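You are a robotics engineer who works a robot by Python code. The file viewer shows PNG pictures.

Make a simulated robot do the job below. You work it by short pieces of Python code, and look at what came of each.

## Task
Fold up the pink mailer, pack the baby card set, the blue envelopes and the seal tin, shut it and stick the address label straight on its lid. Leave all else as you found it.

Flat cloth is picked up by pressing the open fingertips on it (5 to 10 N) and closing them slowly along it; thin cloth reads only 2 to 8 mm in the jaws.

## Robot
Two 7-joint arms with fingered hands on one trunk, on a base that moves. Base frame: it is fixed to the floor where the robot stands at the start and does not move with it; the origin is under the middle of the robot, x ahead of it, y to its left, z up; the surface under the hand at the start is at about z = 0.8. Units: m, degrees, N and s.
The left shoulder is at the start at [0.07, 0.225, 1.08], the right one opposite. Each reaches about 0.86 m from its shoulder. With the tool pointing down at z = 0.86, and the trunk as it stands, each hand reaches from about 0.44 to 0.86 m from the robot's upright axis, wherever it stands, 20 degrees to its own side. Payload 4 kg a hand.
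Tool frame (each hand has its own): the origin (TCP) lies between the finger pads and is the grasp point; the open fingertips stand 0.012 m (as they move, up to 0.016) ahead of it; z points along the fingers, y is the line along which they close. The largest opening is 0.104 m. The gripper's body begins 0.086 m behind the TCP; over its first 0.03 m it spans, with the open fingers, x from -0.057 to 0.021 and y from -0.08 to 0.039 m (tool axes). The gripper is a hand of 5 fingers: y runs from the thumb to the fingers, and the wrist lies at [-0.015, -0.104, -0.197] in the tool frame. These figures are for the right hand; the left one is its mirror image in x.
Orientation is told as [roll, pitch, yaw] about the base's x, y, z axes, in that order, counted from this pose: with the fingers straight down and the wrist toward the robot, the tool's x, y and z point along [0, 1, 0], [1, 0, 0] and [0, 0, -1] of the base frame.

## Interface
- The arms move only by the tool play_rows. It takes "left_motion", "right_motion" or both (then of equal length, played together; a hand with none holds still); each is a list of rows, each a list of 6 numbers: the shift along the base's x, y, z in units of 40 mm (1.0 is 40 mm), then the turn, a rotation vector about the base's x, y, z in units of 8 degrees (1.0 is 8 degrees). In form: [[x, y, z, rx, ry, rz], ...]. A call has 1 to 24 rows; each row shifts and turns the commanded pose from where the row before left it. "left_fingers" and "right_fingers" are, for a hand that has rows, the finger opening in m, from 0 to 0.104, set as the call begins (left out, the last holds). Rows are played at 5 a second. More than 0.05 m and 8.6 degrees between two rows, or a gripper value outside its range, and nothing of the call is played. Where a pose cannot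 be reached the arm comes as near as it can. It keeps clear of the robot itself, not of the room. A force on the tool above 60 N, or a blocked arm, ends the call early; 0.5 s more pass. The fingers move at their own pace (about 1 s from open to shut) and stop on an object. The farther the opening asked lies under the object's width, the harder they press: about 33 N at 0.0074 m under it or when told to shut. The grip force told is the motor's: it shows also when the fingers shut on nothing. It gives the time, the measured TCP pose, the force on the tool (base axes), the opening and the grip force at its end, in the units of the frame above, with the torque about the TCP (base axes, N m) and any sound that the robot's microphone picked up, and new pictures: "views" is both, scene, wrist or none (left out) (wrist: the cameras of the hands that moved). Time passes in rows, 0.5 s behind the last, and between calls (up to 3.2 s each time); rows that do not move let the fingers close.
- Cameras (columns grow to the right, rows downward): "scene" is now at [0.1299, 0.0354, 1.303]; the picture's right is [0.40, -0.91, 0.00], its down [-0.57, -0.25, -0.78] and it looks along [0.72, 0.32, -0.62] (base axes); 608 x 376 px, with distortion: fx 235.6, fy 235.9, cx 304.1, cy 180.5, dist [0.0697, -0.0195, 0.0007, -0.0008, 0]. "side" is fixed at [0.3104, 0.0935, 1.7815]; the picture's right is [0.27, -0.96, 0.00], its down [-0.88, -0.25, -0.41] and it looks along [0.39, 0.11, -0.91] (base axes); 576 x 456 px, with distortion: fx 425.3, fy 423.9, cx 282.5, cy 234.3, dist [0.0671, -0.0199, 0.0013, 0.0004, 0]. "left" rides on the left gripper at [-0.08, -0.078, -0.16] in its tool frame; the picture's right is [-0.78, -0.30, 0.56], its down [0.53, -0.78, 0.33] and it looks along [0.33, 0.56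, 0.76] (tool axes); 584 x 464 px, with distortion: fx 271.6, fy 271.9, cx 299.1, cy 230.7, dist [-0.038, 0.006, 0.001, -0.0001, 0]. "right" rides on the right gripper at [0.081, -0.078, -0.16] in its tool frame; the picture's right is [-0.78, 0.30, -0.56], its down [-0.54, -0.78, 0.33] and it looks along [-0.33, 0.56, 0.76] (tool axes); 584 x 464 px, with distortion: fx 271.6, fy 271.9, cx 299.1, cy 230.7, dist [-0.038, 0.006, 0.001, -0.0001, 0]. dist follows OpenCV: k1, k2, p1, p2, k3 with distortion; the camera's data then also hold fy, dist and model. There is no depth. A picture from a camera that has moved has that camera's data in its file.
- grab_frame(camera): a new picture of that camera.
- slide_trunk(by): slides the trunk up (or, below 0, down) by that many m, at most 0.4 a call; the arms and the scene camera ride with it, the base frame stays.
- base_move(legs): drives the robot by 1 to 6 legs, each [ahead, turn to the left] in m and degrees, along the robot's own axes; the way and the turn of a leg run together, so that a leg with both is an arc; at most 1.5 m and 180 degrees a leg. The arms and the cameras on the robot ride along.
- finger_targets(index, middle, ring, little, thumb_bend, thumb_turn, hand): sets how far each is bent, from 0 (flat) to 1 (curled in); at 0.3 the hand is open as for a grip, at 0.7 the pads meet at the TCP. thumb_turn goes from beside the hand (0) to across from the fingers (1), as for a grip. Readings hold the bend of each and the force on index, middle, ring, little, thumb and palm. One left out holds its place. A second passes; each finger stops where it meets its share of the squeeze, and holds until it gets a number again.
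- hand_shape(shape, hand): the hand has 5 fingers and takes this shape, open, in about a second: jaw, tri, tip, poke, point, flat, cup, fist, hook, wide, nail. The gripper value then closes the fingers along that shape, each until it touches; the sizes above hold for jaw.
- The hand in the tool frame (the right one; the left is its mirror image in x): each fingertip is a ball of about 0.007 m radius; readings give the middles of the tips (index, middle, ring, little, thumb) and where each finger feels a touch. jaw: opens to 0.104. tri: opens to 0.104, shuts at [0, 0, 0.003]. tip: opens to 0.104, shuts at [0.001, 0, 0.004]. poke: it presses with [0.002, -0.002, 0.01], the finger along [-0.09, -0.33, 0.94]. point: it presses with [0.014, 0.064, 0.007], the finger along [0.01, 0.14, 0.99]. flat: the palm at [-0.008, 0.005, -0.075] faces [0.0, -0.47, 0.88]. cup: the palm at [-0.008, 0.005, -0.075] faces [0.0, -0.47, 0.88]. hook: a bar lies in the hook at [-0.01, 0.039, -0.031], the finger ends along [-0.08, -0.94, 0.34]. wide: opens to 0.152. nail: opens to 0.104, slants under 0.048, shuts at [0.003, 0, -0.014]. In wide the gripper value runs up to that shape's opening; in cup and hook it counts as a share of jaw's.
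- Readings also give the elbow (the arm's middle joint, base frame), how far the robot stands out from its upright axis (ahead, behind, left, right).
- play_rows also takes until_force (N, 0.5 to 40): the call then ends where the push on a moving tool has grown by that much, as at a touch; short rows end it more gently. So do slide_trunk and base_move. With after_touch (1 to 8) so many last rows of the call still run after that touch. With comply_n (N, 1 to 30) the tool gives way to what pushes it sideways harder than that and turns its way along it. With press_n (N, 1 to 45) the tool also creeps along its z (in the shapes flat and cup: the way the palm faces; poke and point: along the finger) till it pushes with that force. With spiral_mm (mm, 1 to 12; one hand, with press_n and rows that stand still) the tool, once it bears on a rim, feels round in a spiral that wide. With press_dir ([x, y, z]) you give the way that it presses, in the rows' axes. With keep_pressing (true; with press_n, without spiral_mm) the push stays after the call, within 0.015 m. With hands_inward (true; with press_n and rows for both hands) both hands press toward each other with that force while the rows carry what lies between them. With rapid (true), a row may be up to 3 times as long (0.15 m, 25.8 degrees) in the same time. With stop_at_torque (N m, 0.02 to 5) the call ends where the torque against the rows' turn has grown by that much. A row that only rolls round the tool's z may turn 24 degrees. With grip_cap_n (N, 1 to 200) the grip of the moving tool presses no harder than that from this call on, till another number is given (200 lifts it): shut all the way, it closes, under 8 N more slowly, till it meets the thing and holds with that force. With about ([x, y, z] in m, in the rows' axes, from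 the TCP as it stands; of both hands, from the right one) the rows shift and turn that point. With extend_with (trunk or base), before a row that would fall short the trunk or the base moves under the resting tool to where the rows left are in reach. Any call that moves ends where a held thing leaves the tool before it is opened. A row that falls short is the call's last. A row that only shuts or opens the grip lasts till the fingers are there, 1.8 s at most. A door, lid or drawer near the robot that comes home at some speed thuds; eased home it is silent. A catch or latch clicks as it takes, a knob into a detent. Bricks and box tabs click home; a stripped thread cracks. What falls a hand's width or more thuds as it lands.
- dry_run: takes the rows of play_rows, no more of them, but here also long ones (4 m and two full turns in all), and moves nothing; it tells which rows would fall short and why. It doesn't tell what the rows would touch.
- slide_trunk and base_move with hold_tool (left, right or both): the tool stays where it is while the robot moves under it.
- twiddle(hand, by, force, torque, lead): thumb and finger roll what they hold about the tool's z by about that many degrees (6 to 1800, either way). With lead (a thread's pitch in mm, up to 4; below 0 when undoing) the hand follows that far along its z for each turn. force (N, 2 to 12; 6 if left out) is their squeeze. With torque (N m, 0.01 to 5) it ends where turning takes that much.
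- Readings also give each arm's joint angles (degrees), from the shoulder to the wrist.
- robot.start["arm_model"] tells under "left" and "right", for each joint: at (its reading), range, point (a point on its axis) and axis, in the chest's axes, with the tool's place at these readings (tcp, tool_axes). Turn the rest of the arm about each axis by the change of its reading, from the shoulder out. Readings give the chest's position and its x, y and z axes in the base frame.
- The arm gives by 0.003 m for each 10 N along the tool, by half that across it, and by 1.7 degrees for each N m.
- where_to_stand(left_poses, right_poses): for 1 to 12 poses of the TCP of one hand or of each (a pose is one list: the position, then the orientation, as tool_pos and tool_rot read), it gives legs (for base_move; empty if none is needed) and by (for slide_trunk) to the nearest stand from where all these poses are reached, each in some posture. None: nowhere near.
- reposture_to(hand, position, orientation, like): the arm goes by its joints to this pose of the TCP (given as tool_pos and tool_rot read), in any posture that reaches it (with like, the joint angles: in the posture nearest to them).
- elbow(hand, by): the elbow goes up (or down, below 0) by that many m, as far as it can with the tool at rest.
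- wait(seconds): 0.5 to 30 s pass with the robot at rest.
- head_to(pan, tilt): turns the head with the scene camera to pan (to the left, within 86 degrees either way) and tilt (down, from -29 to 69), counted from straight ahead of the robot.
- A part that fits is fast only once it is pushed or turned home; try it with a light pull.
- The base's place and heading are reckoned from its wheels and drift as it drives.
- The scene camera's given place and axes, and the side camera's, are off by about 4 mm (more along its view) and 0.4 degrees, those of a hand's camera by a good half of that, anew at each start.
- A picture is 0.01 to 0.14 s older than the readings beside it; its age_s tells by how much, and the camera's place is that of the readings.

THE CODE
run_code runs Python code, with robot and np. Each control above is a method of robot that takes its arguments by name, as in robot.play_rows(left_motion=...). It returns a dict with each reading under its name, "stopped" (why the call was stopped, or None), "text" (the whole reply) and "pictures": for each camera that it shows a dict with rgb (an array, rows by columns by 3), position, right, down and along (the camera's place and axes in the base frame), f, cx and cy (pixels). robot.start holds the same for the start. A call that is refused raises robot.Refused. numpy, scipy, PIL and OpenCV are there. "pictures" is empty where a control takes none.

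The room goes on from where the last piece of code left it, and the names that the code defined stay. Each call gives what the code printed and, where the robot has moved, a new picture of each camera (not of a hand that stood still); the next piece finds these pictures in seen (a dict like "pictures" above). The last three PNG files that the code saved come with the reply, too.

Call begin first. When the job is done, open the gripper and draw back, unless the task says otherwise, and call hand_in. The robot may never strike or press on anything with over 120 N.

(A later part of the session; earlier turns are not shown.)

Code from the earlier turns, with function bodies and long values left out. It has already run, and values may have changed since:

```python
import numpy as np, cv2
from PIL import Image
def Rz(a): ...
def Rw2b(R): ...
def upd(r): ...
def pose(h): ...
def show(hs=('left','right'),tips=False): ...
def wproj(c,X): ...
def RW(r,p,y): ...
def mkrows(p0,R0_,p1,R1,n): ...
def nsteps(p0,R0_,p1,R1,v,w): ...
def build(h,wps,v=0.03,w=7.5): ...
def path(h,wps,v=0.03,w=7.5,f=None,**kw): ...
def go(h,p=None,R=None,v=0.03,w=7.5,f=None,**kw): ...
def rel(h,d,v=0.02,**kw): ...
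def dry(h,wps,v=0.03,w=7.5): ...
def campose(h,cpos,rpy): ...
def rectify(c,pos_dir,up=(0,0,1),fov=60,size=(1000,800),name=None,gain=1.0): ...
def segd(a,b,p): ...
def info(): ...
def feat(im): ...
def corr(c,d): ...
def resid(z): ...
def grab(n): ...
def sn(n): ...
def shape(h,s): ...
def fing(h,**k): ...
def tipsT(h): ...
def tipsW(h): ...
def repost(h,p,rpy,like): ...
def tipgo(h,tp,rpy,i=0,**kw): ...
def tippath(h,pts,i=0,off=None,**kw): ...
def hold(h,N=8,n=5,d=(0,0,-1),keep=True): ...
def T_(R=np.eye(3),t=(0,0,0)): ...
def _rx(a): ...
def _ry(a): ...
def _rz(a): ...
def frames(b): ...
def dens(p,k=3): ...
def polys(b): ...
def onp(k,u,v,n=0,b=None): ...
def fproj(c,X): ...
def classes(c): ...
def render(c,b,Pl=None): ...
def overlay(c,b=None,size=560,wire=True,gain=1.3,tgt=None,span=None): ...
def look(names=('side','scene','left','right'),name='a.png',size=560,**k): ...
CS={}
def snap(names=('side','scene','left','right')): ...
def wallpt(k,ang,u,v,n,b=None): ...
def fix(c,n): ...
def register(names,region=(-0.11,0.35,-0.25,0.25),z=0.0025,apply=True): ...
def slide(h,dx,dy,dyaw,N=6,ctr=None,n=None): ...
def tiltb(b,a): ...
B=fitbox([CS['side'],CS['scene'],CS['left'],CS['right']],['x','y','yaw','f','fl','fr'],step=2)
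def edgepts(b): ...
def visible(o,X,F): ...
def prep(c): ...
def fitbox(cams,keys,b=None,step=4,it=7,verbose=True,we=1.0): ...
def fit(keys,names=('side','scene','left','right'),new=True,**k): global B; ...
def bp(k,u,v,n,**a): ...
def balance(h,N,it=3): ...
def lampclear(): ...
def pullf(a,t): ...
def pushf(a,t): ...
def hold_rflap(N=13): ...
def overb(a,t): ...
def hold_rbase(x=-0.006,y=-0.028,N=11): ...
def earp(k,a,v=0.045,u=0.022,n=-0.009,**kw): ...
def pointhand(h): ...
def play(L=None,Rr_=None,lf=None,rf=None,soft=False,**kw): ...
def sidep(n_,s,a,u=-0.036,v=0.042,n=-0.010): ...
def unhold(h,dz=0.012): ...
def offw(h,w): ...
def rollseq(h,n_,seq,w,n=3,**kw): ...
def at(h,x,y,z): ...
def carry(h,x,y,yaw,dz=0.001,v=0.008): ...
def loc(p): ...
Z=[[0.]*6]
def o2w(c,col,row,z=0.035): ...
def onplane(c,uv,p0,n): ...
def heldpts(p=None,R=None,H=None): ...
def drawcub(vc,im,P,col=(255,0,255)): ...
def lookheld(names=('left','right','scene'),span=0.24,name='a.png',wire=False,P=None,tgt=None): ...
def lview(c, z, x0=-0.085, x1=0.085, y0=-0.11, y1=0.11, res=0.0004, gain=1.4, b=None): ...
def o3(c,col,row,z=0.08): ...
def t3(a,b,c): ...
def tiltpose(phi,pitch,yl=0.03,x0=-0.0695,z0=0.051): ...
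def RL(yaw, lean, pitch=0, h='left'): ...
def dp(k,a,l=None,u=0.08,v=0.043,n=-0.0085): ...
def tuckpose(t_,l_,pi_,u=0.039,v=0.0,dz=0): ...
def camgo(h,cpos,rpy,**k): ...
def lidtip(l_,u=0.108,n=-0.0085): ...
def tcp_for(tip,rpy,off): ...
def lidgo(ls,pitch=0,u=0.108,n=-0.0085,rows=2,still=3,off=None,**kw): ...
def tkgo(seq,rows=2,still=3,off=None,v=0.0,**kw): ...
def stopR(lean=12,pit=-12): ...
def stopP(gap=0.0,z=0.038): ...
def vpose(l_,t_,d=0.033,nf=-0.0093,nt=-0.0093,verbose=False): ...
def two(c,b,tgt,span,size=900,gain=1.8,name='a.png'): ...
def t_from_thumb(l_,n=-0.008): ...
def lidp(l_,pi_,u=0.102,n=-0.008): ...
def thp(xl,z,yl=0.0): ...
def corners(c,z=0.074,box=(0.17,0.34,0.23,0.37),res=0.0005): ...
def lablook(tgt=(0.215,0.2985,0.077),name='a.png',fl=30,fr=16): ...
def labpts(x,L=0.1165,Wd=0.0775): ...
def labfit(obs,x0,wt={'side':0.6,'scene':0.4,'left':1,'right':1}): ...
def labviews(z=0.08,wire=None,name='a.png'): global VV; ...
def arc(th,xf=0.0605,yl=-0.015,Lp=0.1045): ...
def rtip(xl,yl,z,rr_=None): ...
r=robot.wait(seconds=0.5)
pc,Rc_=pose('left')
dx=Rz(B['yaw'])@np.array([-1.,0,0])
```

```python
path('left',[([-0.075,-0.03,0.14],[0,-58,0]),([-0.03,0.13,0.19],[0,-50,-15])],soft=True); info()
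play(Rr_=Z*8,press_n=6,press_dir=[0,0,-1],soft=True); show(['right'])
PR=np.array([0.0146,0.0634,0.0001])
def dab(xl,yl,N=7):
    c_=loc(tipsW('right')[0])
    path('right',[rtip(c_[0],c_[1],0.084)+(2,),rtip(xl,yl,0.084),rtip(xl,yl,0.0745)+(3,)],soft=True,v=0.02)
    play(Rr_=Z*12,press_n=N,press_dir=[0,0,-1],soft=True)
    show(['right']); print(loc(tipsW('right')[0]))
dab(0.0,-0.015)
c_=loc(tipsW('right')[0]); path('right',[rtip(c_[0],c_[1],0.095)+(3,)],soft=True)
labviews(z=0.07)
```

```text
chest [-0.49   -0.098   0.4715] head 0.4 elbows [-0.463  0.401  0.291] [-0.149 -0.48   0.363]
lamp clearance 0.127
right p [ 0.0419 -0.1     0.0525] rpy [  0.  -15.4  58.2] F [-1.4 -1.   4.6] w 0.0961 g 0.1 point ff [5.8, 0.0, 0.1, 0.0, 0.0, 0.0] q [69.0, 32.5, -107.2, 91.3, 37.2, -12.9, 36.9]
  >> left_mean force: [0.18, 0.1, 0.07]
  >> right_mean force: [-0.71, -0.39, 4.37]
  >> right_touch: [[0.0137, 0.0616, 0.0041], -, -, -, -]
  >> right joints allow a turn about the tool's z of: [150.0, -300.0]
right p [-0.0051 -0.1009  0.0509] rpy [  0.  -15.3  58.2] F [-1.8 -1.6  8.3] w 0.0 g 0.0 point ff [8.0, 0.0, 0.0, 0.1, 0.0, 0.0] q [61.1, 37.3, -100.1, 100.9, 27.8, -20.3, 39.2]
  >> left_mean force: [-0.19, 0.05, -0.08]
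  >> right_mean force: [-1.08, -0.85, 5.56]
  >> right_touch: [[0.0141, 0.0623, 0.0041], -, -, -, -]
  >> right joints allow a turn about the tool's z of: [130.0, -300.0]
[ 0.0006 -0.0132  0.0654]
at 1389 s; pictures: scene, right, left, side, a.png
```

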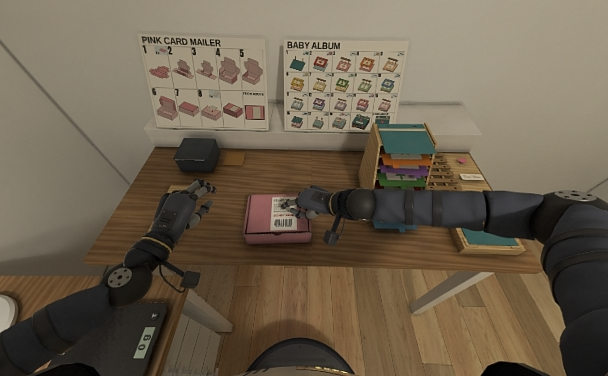

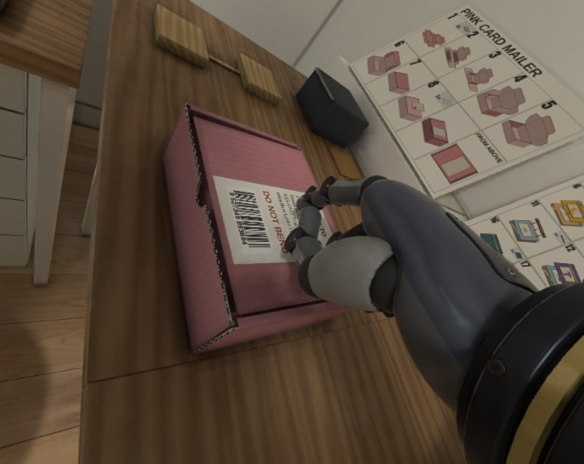

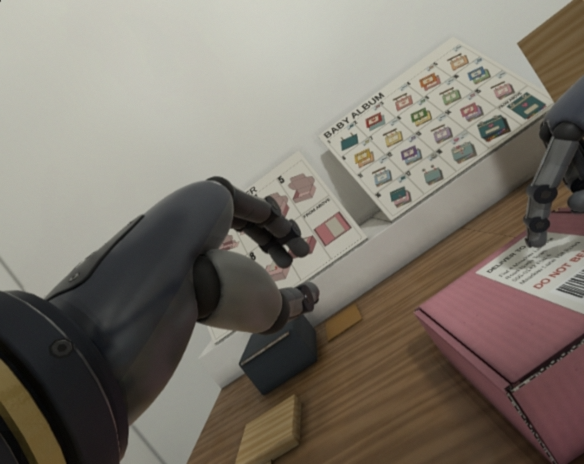

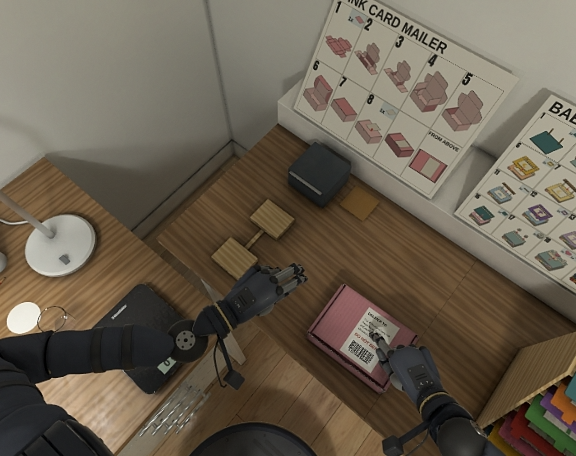

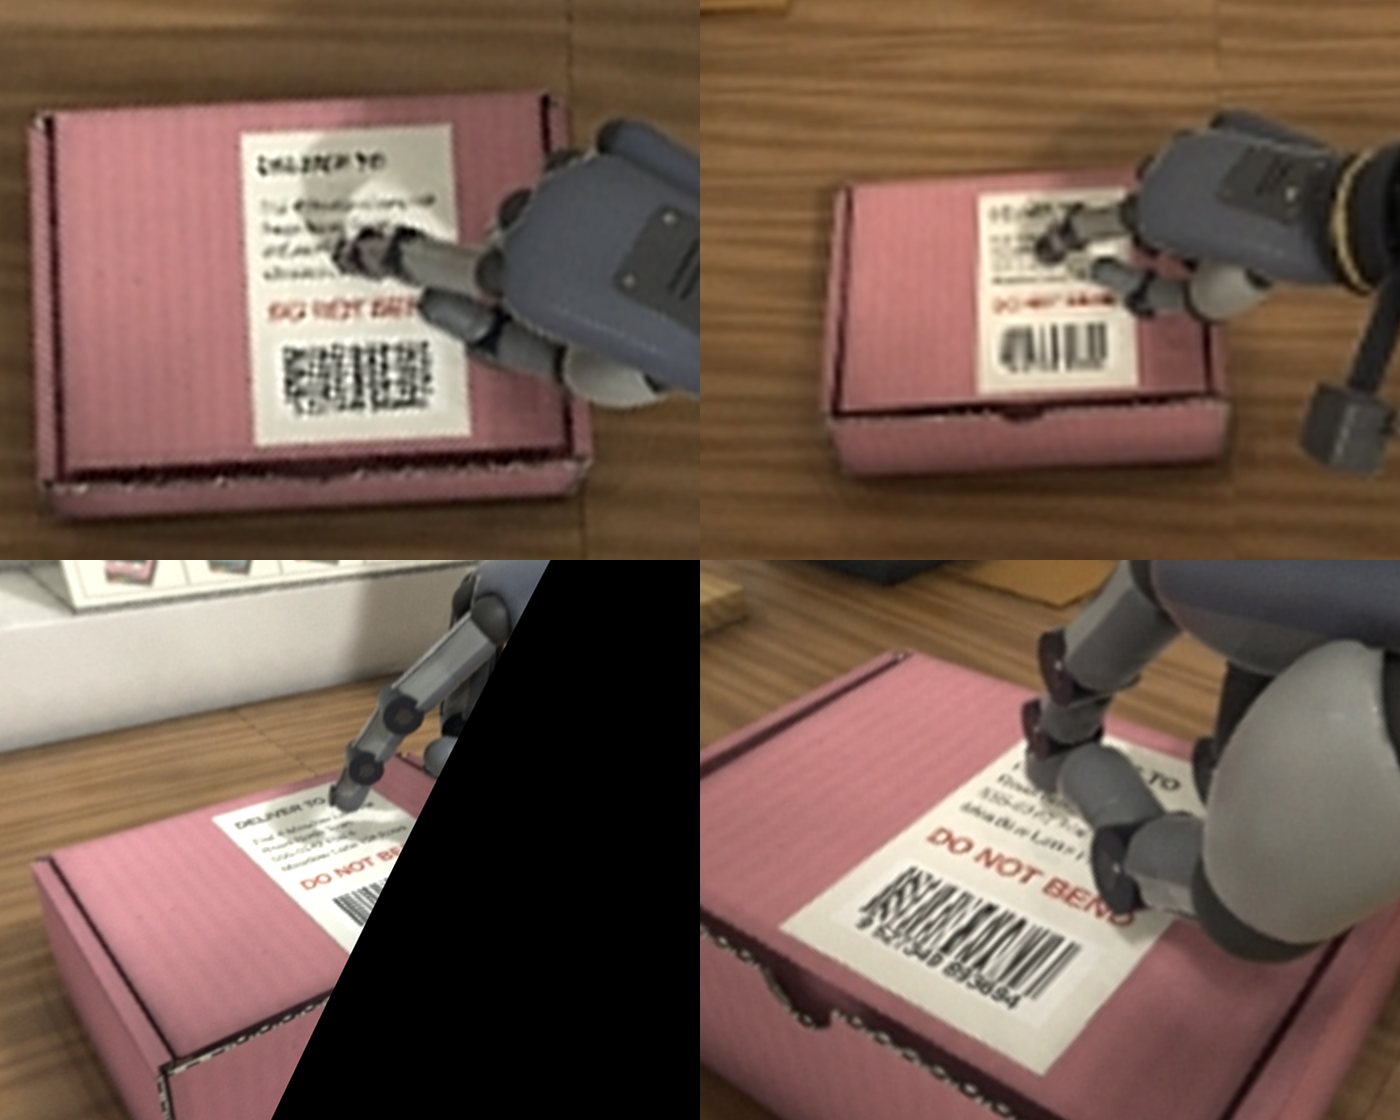

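```python
for xl,yl in [(0.042,0.008),(0.042,-0.039),(-0.042,-0.039),(-0.042,-0.015),(-0.042,0.008)]:
    dab(xl,yl,N=7)
c_=loc(tipsW('right')[0]); path('right',[rtip(c_[0],c_[1],0.10)+(4,)],soft=True)
path('right',[([-0.02,-0.16,0.17],[0,-15,40])]); info()
labviews(z=0.07)
```

```text
right p [ 0.0341 -0.0773  0.0519] rpy [  0.5 -16.   58.1] F [-1.  -2.2  7.8] w 0.0 g 0.2 point ff [6.9, 0.1, 0.0, 0.1, 0.1, 0.0] q [65.4, 30.5, -102.8, 91.2, 36.1, -16.1, 35.9]
  >> left_mean force: [-0.02, -0.18, 0.06]
  >> right_mean force: [-0.86, -1.23, 4.74]
  >> right_touch: [[0.0143, 0.0618, 0.0034], -, -, -, -]
  >> right joints allow a turn about the tool's z of: [140.0, -300.0]
[0.0399 0.0076 0.0674]
right p [ 0.0378 -0.125   0.0535] rpy [ -0.1 -14.8  57.7] F [0.  0.7 5.7] w 0.096 g 0.1 point ff [5.9, 0.0, 0.0, 0.1, 0.1, 0.1] q [68.8, 36.2, -106.9, 93.4, 40.4, -12.7, 32.5]
  >> left_mean force: [0.04, -0.09, -0.18]
  >> right_mean force: [-0.43, -0.78, 5.88]
  >> right_touch: [[0.0139, 0.0616, 0.0027], -, -, -, -]
  >> right joints allow a turn about the tool's z of: [150.0, -300.0]
[ 0.0425 -0.0404  0.0684]
right p [-0.046  -0.1279  0.0511] rpy [ -0.1 -15.2  58.3] F [-0.3  0.5  7.3] w 0.0 g 0.1 point ff [6.9, 0.1, 0.1, 0.0, 0.0, 0.1] q [54.4, 44.2, -95.7, 109.2, 23.8, -23.0, 37.4]
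  >> left_mean force: [0.01, 0.14, 0.2]
  >> right_mean force: [-1.02, -0.98, 5.19]
  >> right_touch: [[0.0134, 0.0626, 0.0038], -, -, -, -]
  >> right joints allow a turn about the tool's z of: [130.0, -290.0]
[-0.042  -0.0385  0.065 ]
right p [-0.0475 -0.1059  0.0497] rpy [  0.1 -15.   57.8] F [ 0.2 -0.6  6.1] w 0.0963 g 0.0 point ff [6.0, 0.0, 0.1, 0.0, 0.0, 0.0] q [53.1, 40.7, -94.0, 108.5, 22.9, -26.2, 38.3]
  >> left_mean force: [0.08, -0.22, 0.17]
  >> right_mean force: [-1.03, -1.1, 5.71]
  >> right_touch: [[0.0142, 0.0621, 0.004], -, -, -, -]
  >> right joints allow a turn about the tool's z of: [130.0, -300.0]
[-0.0419 -0.0176  0.0642]
right p [-0.0476 -0.0802  0.0487] rpy [ -0.1 -15.4  57.8] F [-0.7 -1.8  8.1] w 0.0 g 0.0 point ff [8.4, 0.1, 0.0, 0.0, 0.0, 0.1] q [51.5, 36.9, -92.3, 107.3, 21.4, -28.9, 38.9]
  >> left_mean force: [-0.05, -0.1, -0.03]
  >> right_mean force: [-0.89, -0.93, 5.12]
  >> right_touch: [[0.0139, 0.0634, 0.0037], -, -, -, -]
  >> right joints allow a turn about the tool's z of: [120.0, -210.0]
[-0.0395  0.0096  0.0633]
chest [-0.4899 -0.0967  0.4723] head 0.4 elbows [-0.467  0.402  0.293] [-0.226 -0.562  0.357]
lamp clearance 0.124
at 1416 s; pictures: scene, right, side, a.png
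```

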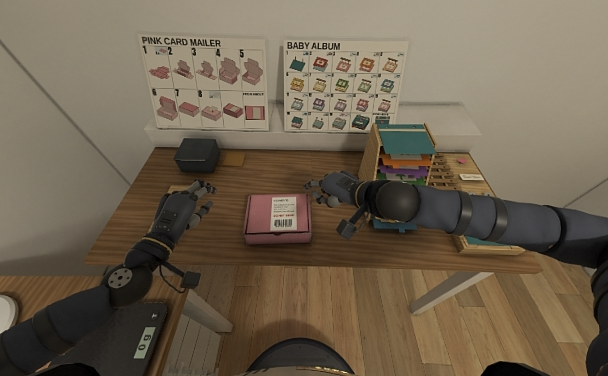

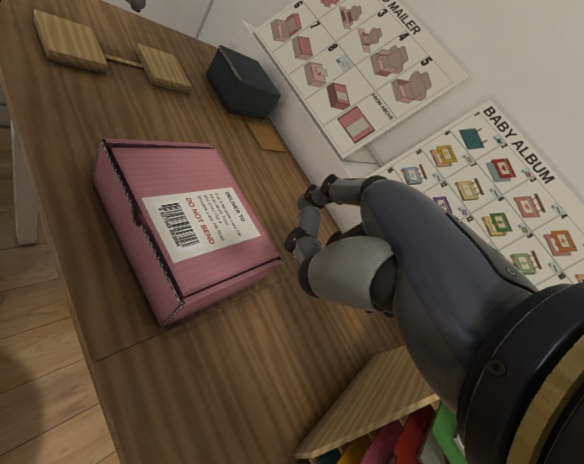

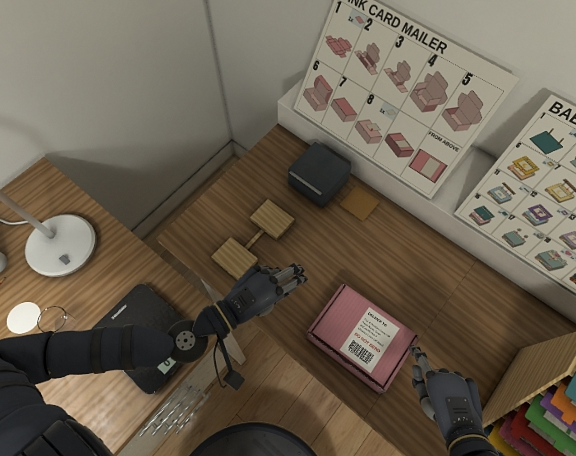

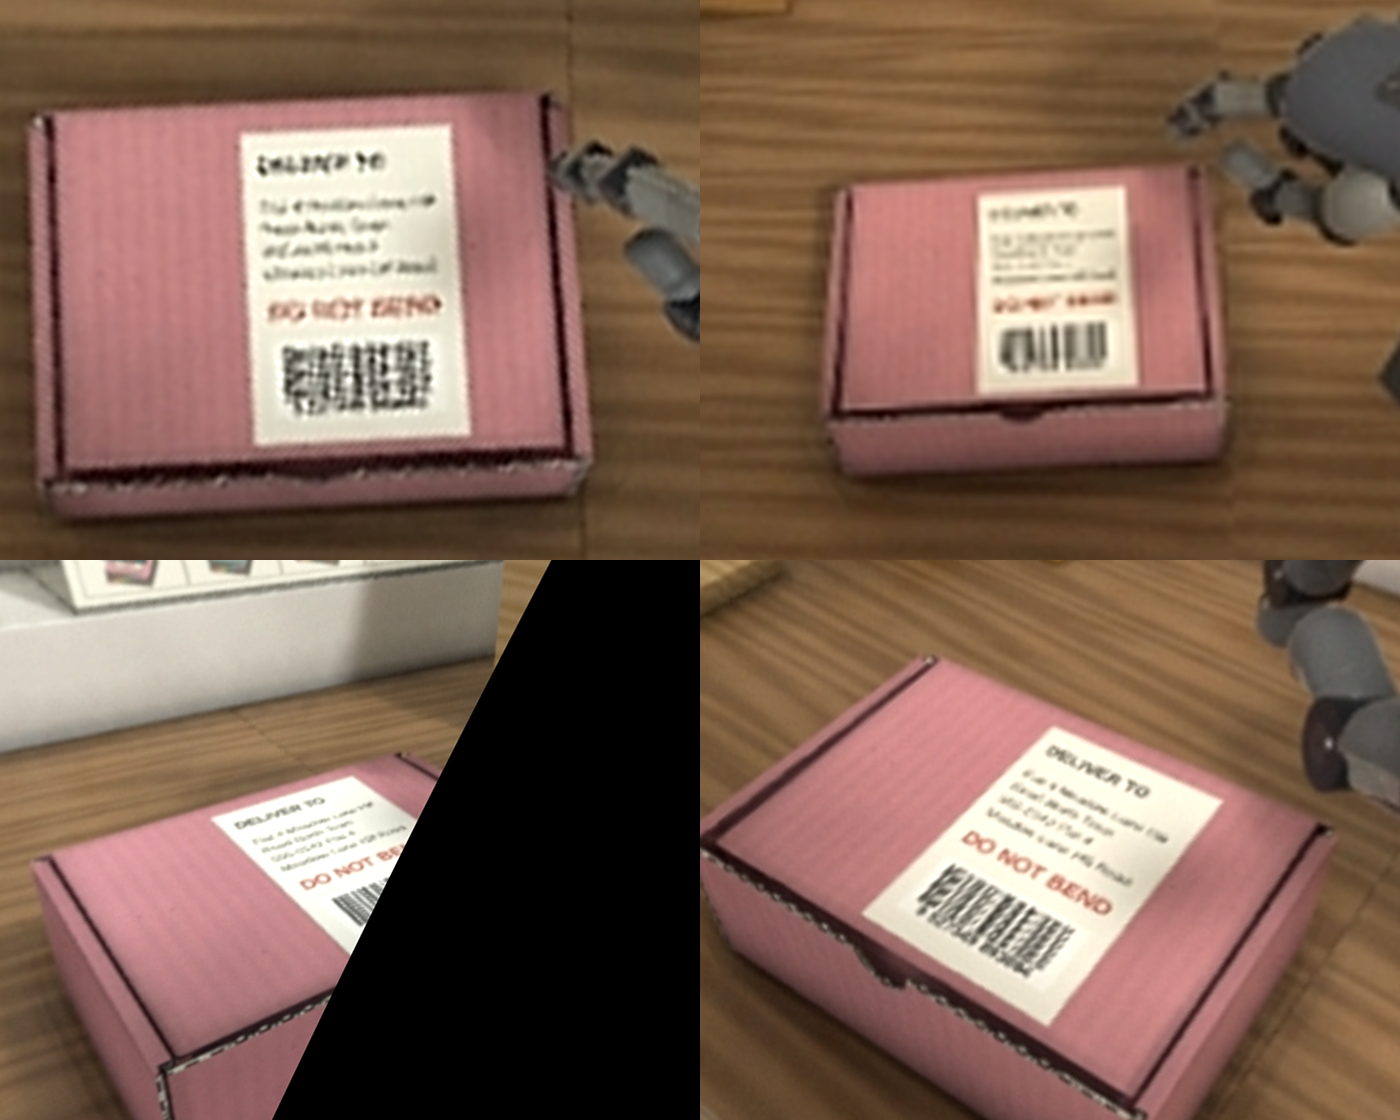

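```python
def labmeasure():
    out=[]
    c=grab('side'); res=0.00025
    xs=np.arange(0.085,-0.085,-res); ys=np.arange(0.11,-0.11,-res)
    X,Y=np.meshgrid(xs,ys,indexing='ij'); Rb_=Rz(B['yaw'])
    Pw=np.stack([X,Y,np.zeros_like(X)],-1).reshape(-1,3)@Rb_.T+[B['x'],B['y'],0.0675]
    uv=fproj(c,Pw).reshape(X.shape+(2,)).astype(np.float32)
    im=cv2.remap(c['rgb'],uv[...,0],uv[...,1],cv2.INTER_CUBIC); f=im.astype(float)
    g=cv2.GaussianBlur(f[...,1],(0,0),2); rg=cv2.GaussianBlur(f[...,0]-f[...,1],(0,0),2); rr_=cv2.GaussianBlur(f[...,0],(0,0),2)
    def edge_y(img,y0,y1,xr,mode):
        pts=[]
        for i in np.where((xs>xr[0])&(xs<xr[1]))[0][::4]:
            j=np.where((ys>y0)&(ys<y1))[0]; d=np.abs(np.gradient(img[i]))[j] if mode=='g' else -img[i][j]
            pts.append((xs[i],ys[j[np.argmax(d)]]))
        p=np.polyfit(*np.array(pts).T,1); return round(p[1],4),round(np.degrees(np.arctan(p[0])),2)
    def edge_x(img,x0,x1,yr):
        pts=[]
        for j in np.where((ys>yr[0])&(ys<yr[1]))[0][::4]:
            i=np.where((xs>x0)&(xs<x1))[0]; d=np.abs(np.gradient(img[:,j]))[i]
            pts.append((ys[j],xs[i[np.argmax(d)]]))
        p=np.polyfit(*np.array(pts).T,1); return round(np.polyval(p,-0.015),4),round(-np.degrees(np.arctan(p[0])),2)
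    print('label L',edge_y(rg,0.015,0.035,(-0.05,0.05),'g'),'R',edge_y(rg,-0.063,-0.045,(-0.05,0.05),'g'),'far',edge_x(rg,0.052,0.064,(-0.048,0.018)),'near',edge_x(rg,-0.06,-0.05,(-0.048,0.018)))
    print('lid gaps L',edge_y(rr_,0.08,0.094,(-0.055,0.055),'m'),'R',edge_y(rr_,-0.094,-0.08,(-0.055,0.02),'m'),'back',edge_x(f[...,2],0.064,0.075,(0.03,0.08)))
    return im
im0=labmeasure()
path('right',[rtip(-0.045,-0.015,0.11),rtip(-0.045,-0.015,0.0725)+(4,)],soft=True)
play(Rr_=Z*10,press_n=5,press_dir=[0,0,-1],soft=True)
def rub(dxl,dyl,N=5,n=12):
    d=Rw2b(Rz(B['yaw'])@np.array([dxl,dyl,0.]))/0.04/n
    play(Rr_=[[float(d[0]),float(d[1]),0.,0.,0.,0.]]*n,press_n=N,press_dir=[0,0,-1],soft=True)
    show(['right']); print(loc(tipsW('right')[0]))
rub(0.09,0,n=16)
c_=loc(tipsW('right')[0]); path('right',[rtip(c_[0],c_[1],0.10)+(4,)],soft=True)
path('right',[([-0.04,-0.19,0.17],[0,-15,40])])
im1=labmeasure()
Image.fromarray(np.hstack([im0,im1])).save('a.png')
```

```text
label L (np.float64(0.0218), np.float64(0.35)) R (np.float64(-0.0544), np.float64(0.19)) far (np.float64(0.0576), np.float64(0.34)) near (np.float64(-0.0573), np.float64(0.15))
lid gaps L (np.float64(0.0899), np.float64(0.41)) R (np.float64(-0.0889), np.float64(0.11)) back (np.float64(0.0688), np.float64(0.27))
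right p [ 0.0362 -0.1013  0.0542] rpy [  0.2 -15.7  58.2] F [-2.5 -1.7  6.8] w 0.096 g 0.0 point ff [6.3, 0.1, 0.0, 0.0, 0.0, 0.0] q [65.5, 33.7, -102.5, 91.9, 42.4, -14.6, 28.5]
  >> right_touch: [[0.0135, 0.062, 0.0045], -, -, -, -]
  >> right joints allow a turn about the tool's z of: [140.0, -300.0]
[ 0.0413 -0.0174  0.0685]
label L (np.float64(0.0192), np.float64(3.45)) R (np.float64(-0.0571), np.float64(3.15)) far (np.float64(0.0634), np.float64(-2.58)) near (np.float64(-0.0517), np.float64(-1.68))
lid gaps L (np.float64(0.0876), np.float64(3.04)) R (np.float64(-0.0919), np.float64(-0.11)) back (np.float64(0.0763), np.float64(1.61))
at 1426 s; pictures: scene, right, side, a.png
```

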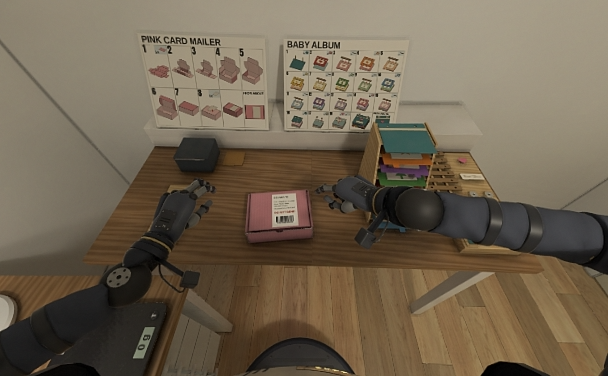

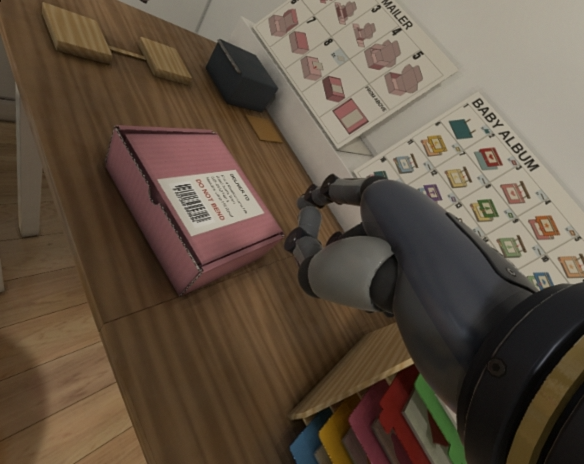

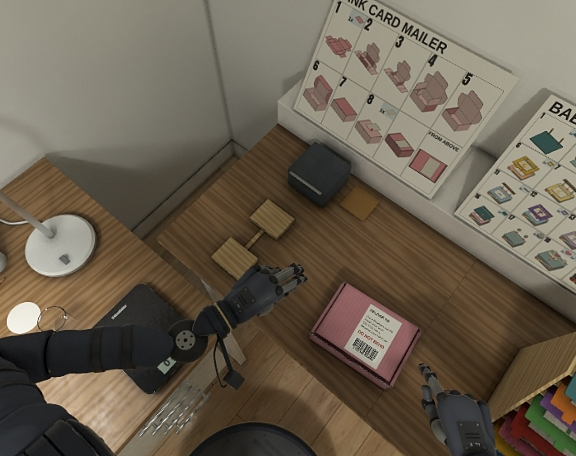

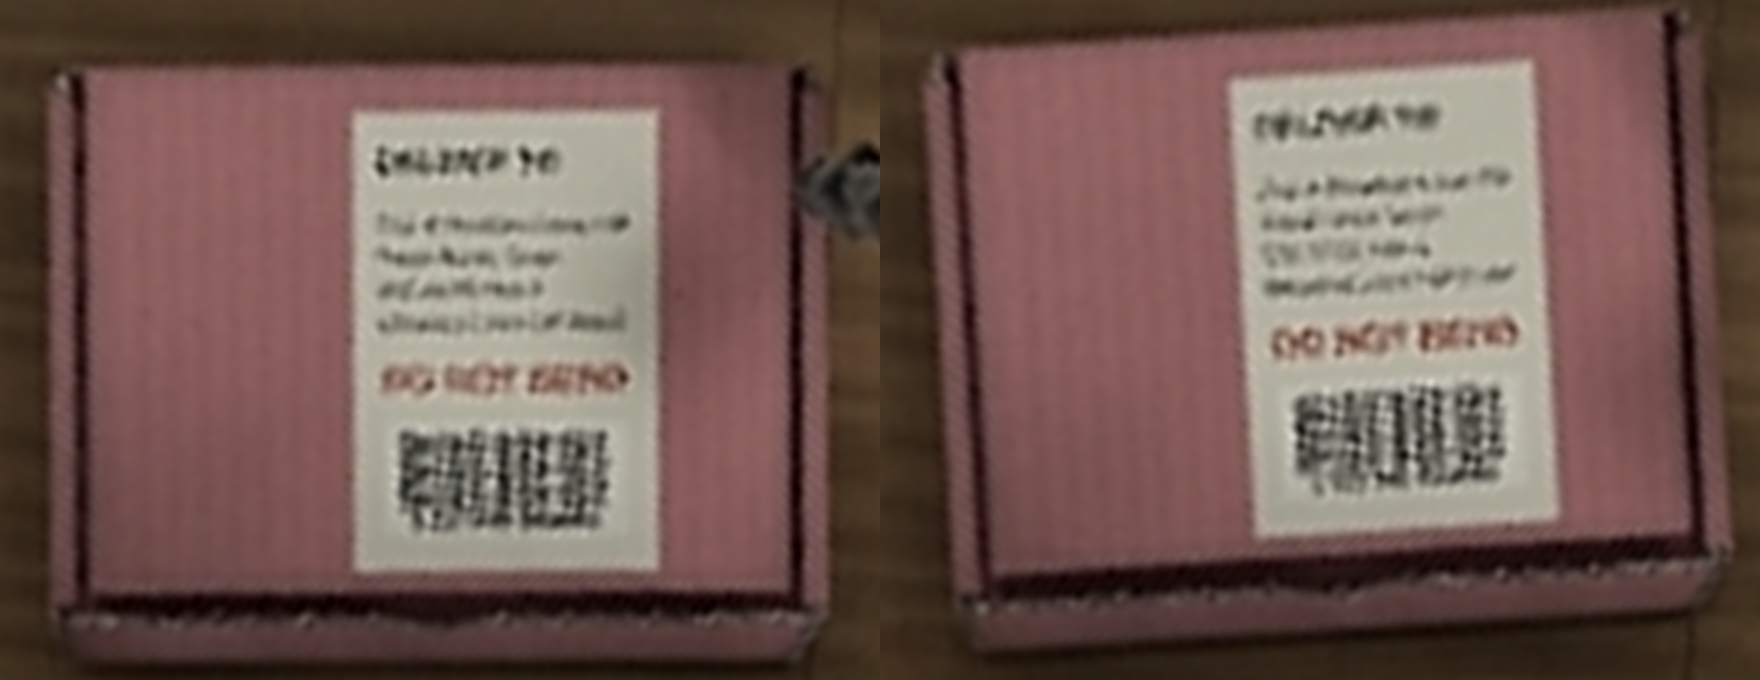

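```python
upd(robot.elbow(hand='left',by=-0.08)); info()
path('left',[([-0.02,0.16,0.24],[0,-45,-15])],soft=True); info()
path('right',[([-0.06,-0.19,0.26],[0,-15,30])],soft=True)
shape('left','jaw'); shape('right','jaw')
play(L=Z*5,Rr_=Z*5,lf=0.104,rf=0.104,soft=True,grip_cap_n=200)
upd(robot.wait(seconds=20)); show(['left','right']); info()
B.update(x=0.024,y=-0.03,yaw=5.3,l=90.5,t=90,f=87)
fit('x y yaw',names=('side','scene'))
im1=labmeasure()
c0=robot.start['pictures']['side']['rgb']; c1_=CS['side']['rgb']
Image.fromarray(cv2.resize(np.hstack([c0,c1_]),None,fx=1.5,fy=1.5,interpolation=cv2.INTER_CUBIC)).save('b.png')
look(names=('scene','right'),size=800,gain=1.5,wire=False)
```

```text
chest [-0.4915 -0.0975  0.4706] head 0.4 elbows [-0.525  0.316  0.216] [-0.248 -0.59   0.371]
lamp clearance 0.143
chest [-0.49   -0.0981  0.471 ] head 0.4 elbows [-0.491  0.383  0.271] [-0.249 -0.588  0.375]
lamp clearance 0.117
left p [-0.0219  0.159   0.2391] rpy [ -0.3 -44.7 -14.9] F [ 1.   0.3 -0.5] w 0.1038 g 0.0 jaw ff [0.1, 0.0, 0.0, 0.0, 0.0, 0.0] q [-24.2, 50.8, 2.3, 136.0, 0.7, -24.4, 46.4]
right p [-0.0575 -0.1914  0.2594] rpy [ -0.2 -15.   29.8] F [ 1.1 -0.4  0. ] w 0.1014 g 0.0 jaw ff [0.0, 0.0, 0.0, 0.0, 0.1, 0.0] q [66.9, 56.2, -77.5, 142.3, 32.5, -66.9, 61.7]
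  >> left_mean force: [0.02, -0.05, -0.01]
  >> right_mean force: [-0.03, -0.07, 0.0]
chest [-0.49   -0.0981  0.471 ] head 0.4 elbows [-0.49   0.383  0.273] [-0.231 -0.58   0.398]
lamp clearance 0.117
{'x': 0.0234, 'y': -0.0296, 'yaw': 5.2}
label L (np.float64(0.0217), np.float64(0.46)) R (np.float64(-0.0547), np.float64(0.34)) far (np.float64(0.0579), np.float64(1.0)) near (np.float64(-0.0568), np.float64(0.29))
lid gaps L (np.float64(0.0898), np.float64(0.66)) R (np.float64(-0.0891), np.float64(0.35)) back (np.float64(0.0692), np.float64(0.5))
at 1453 s; pictures: scene, right, left, side, b.png, a.png
```

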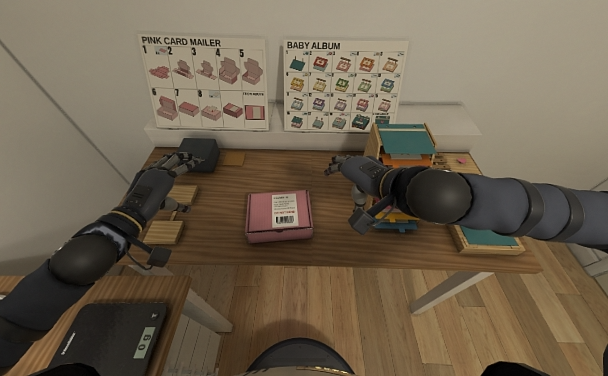

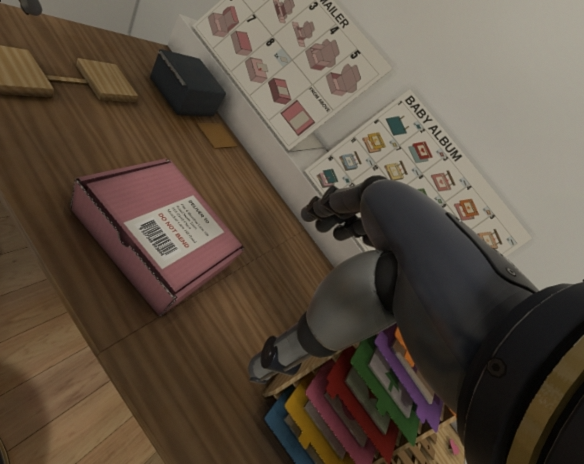

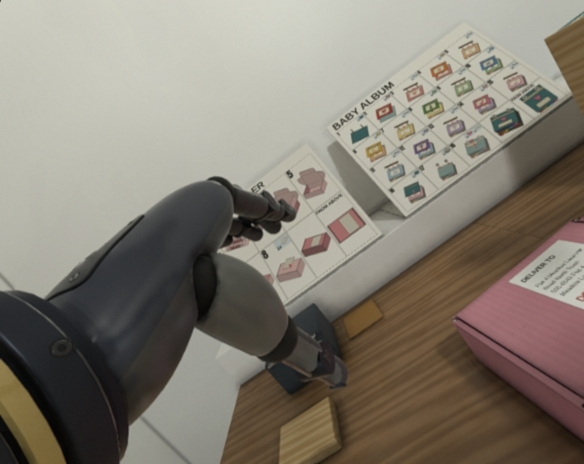

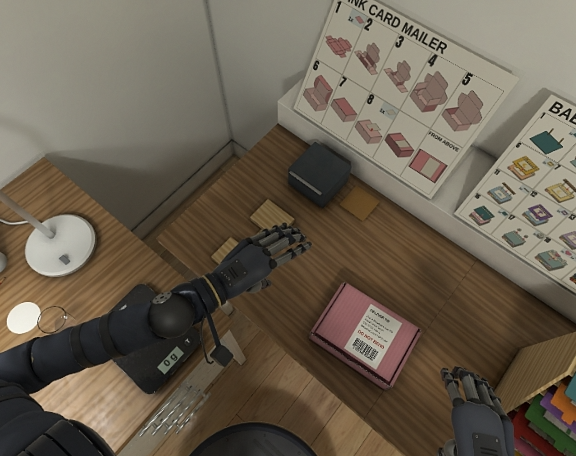

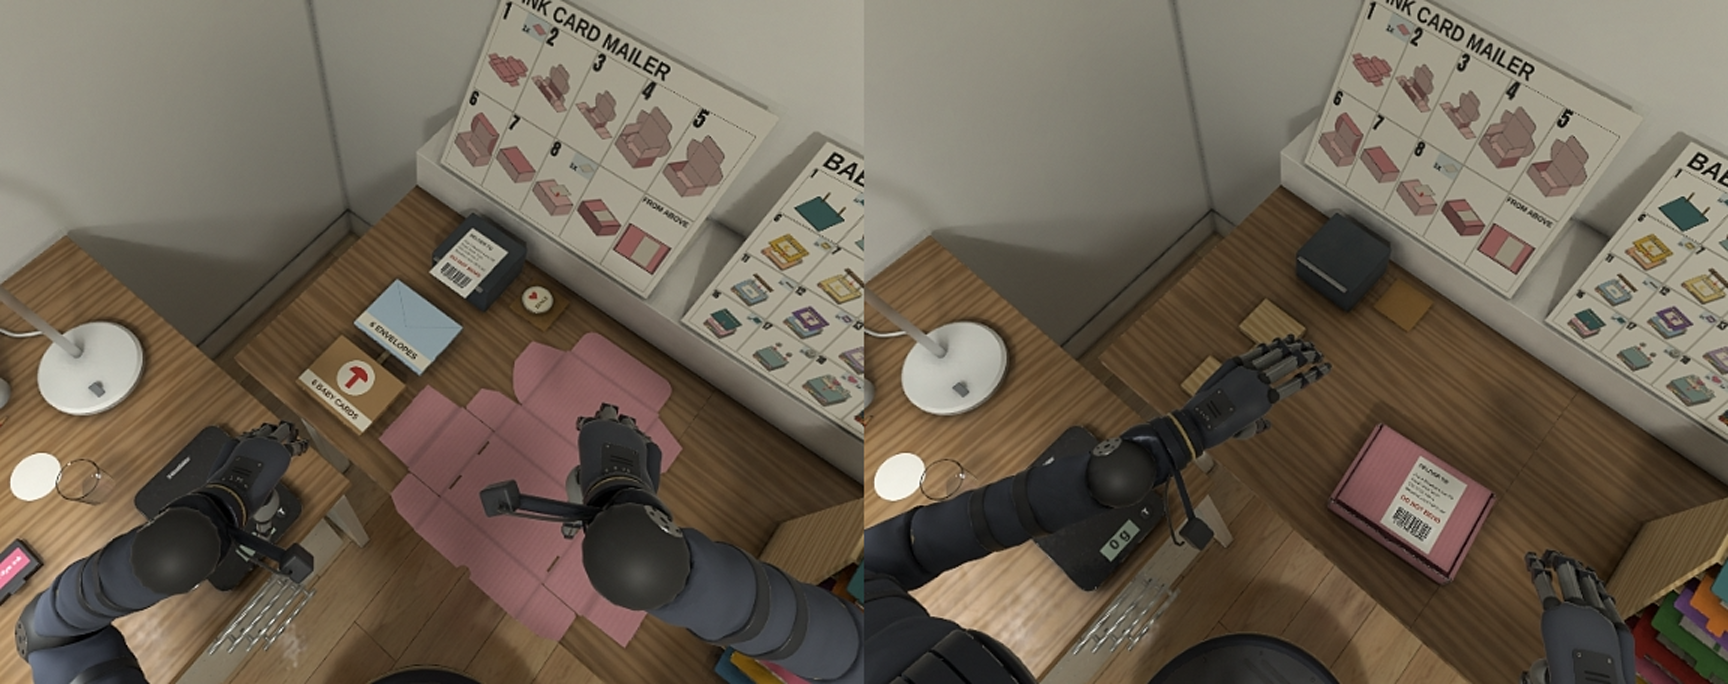

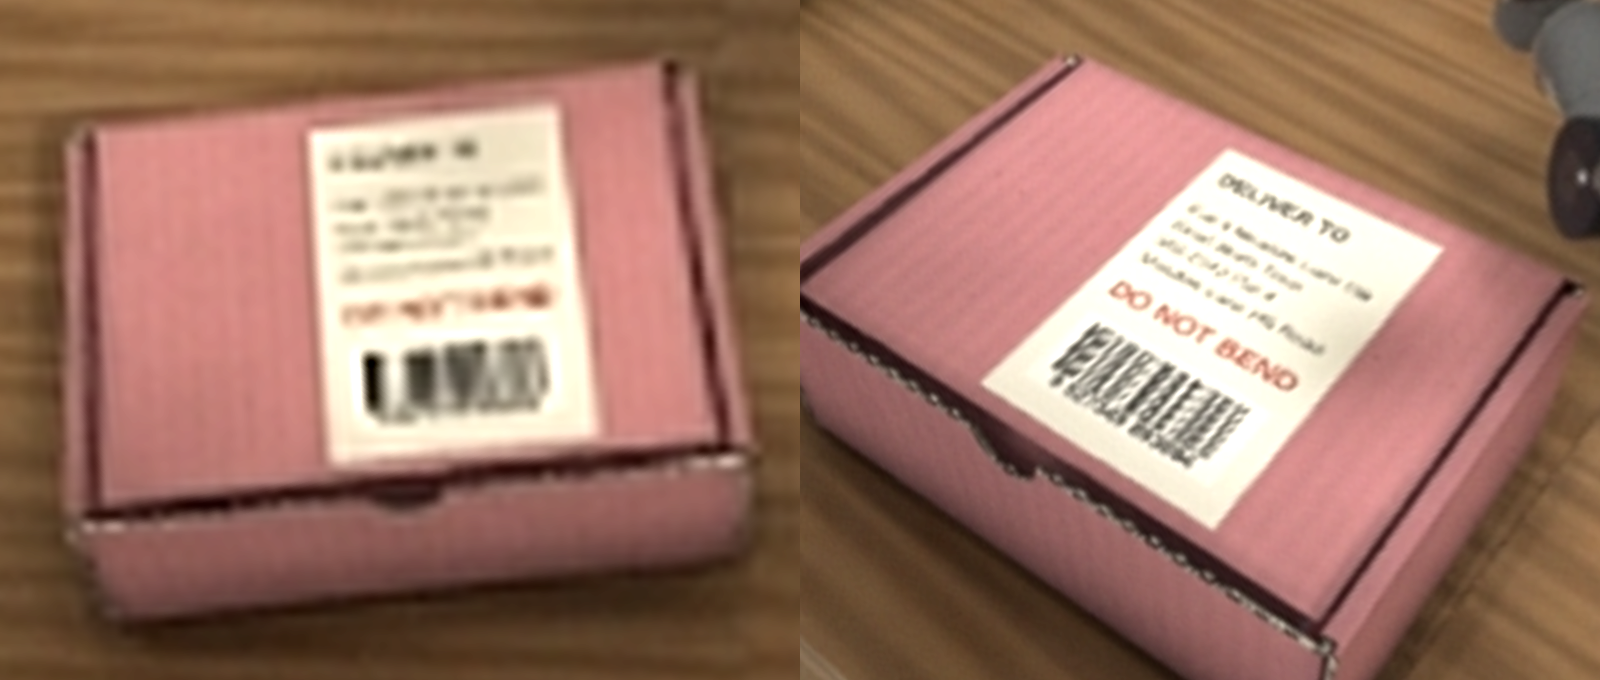

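Request:
hand_in()

```text
Handed in.
```

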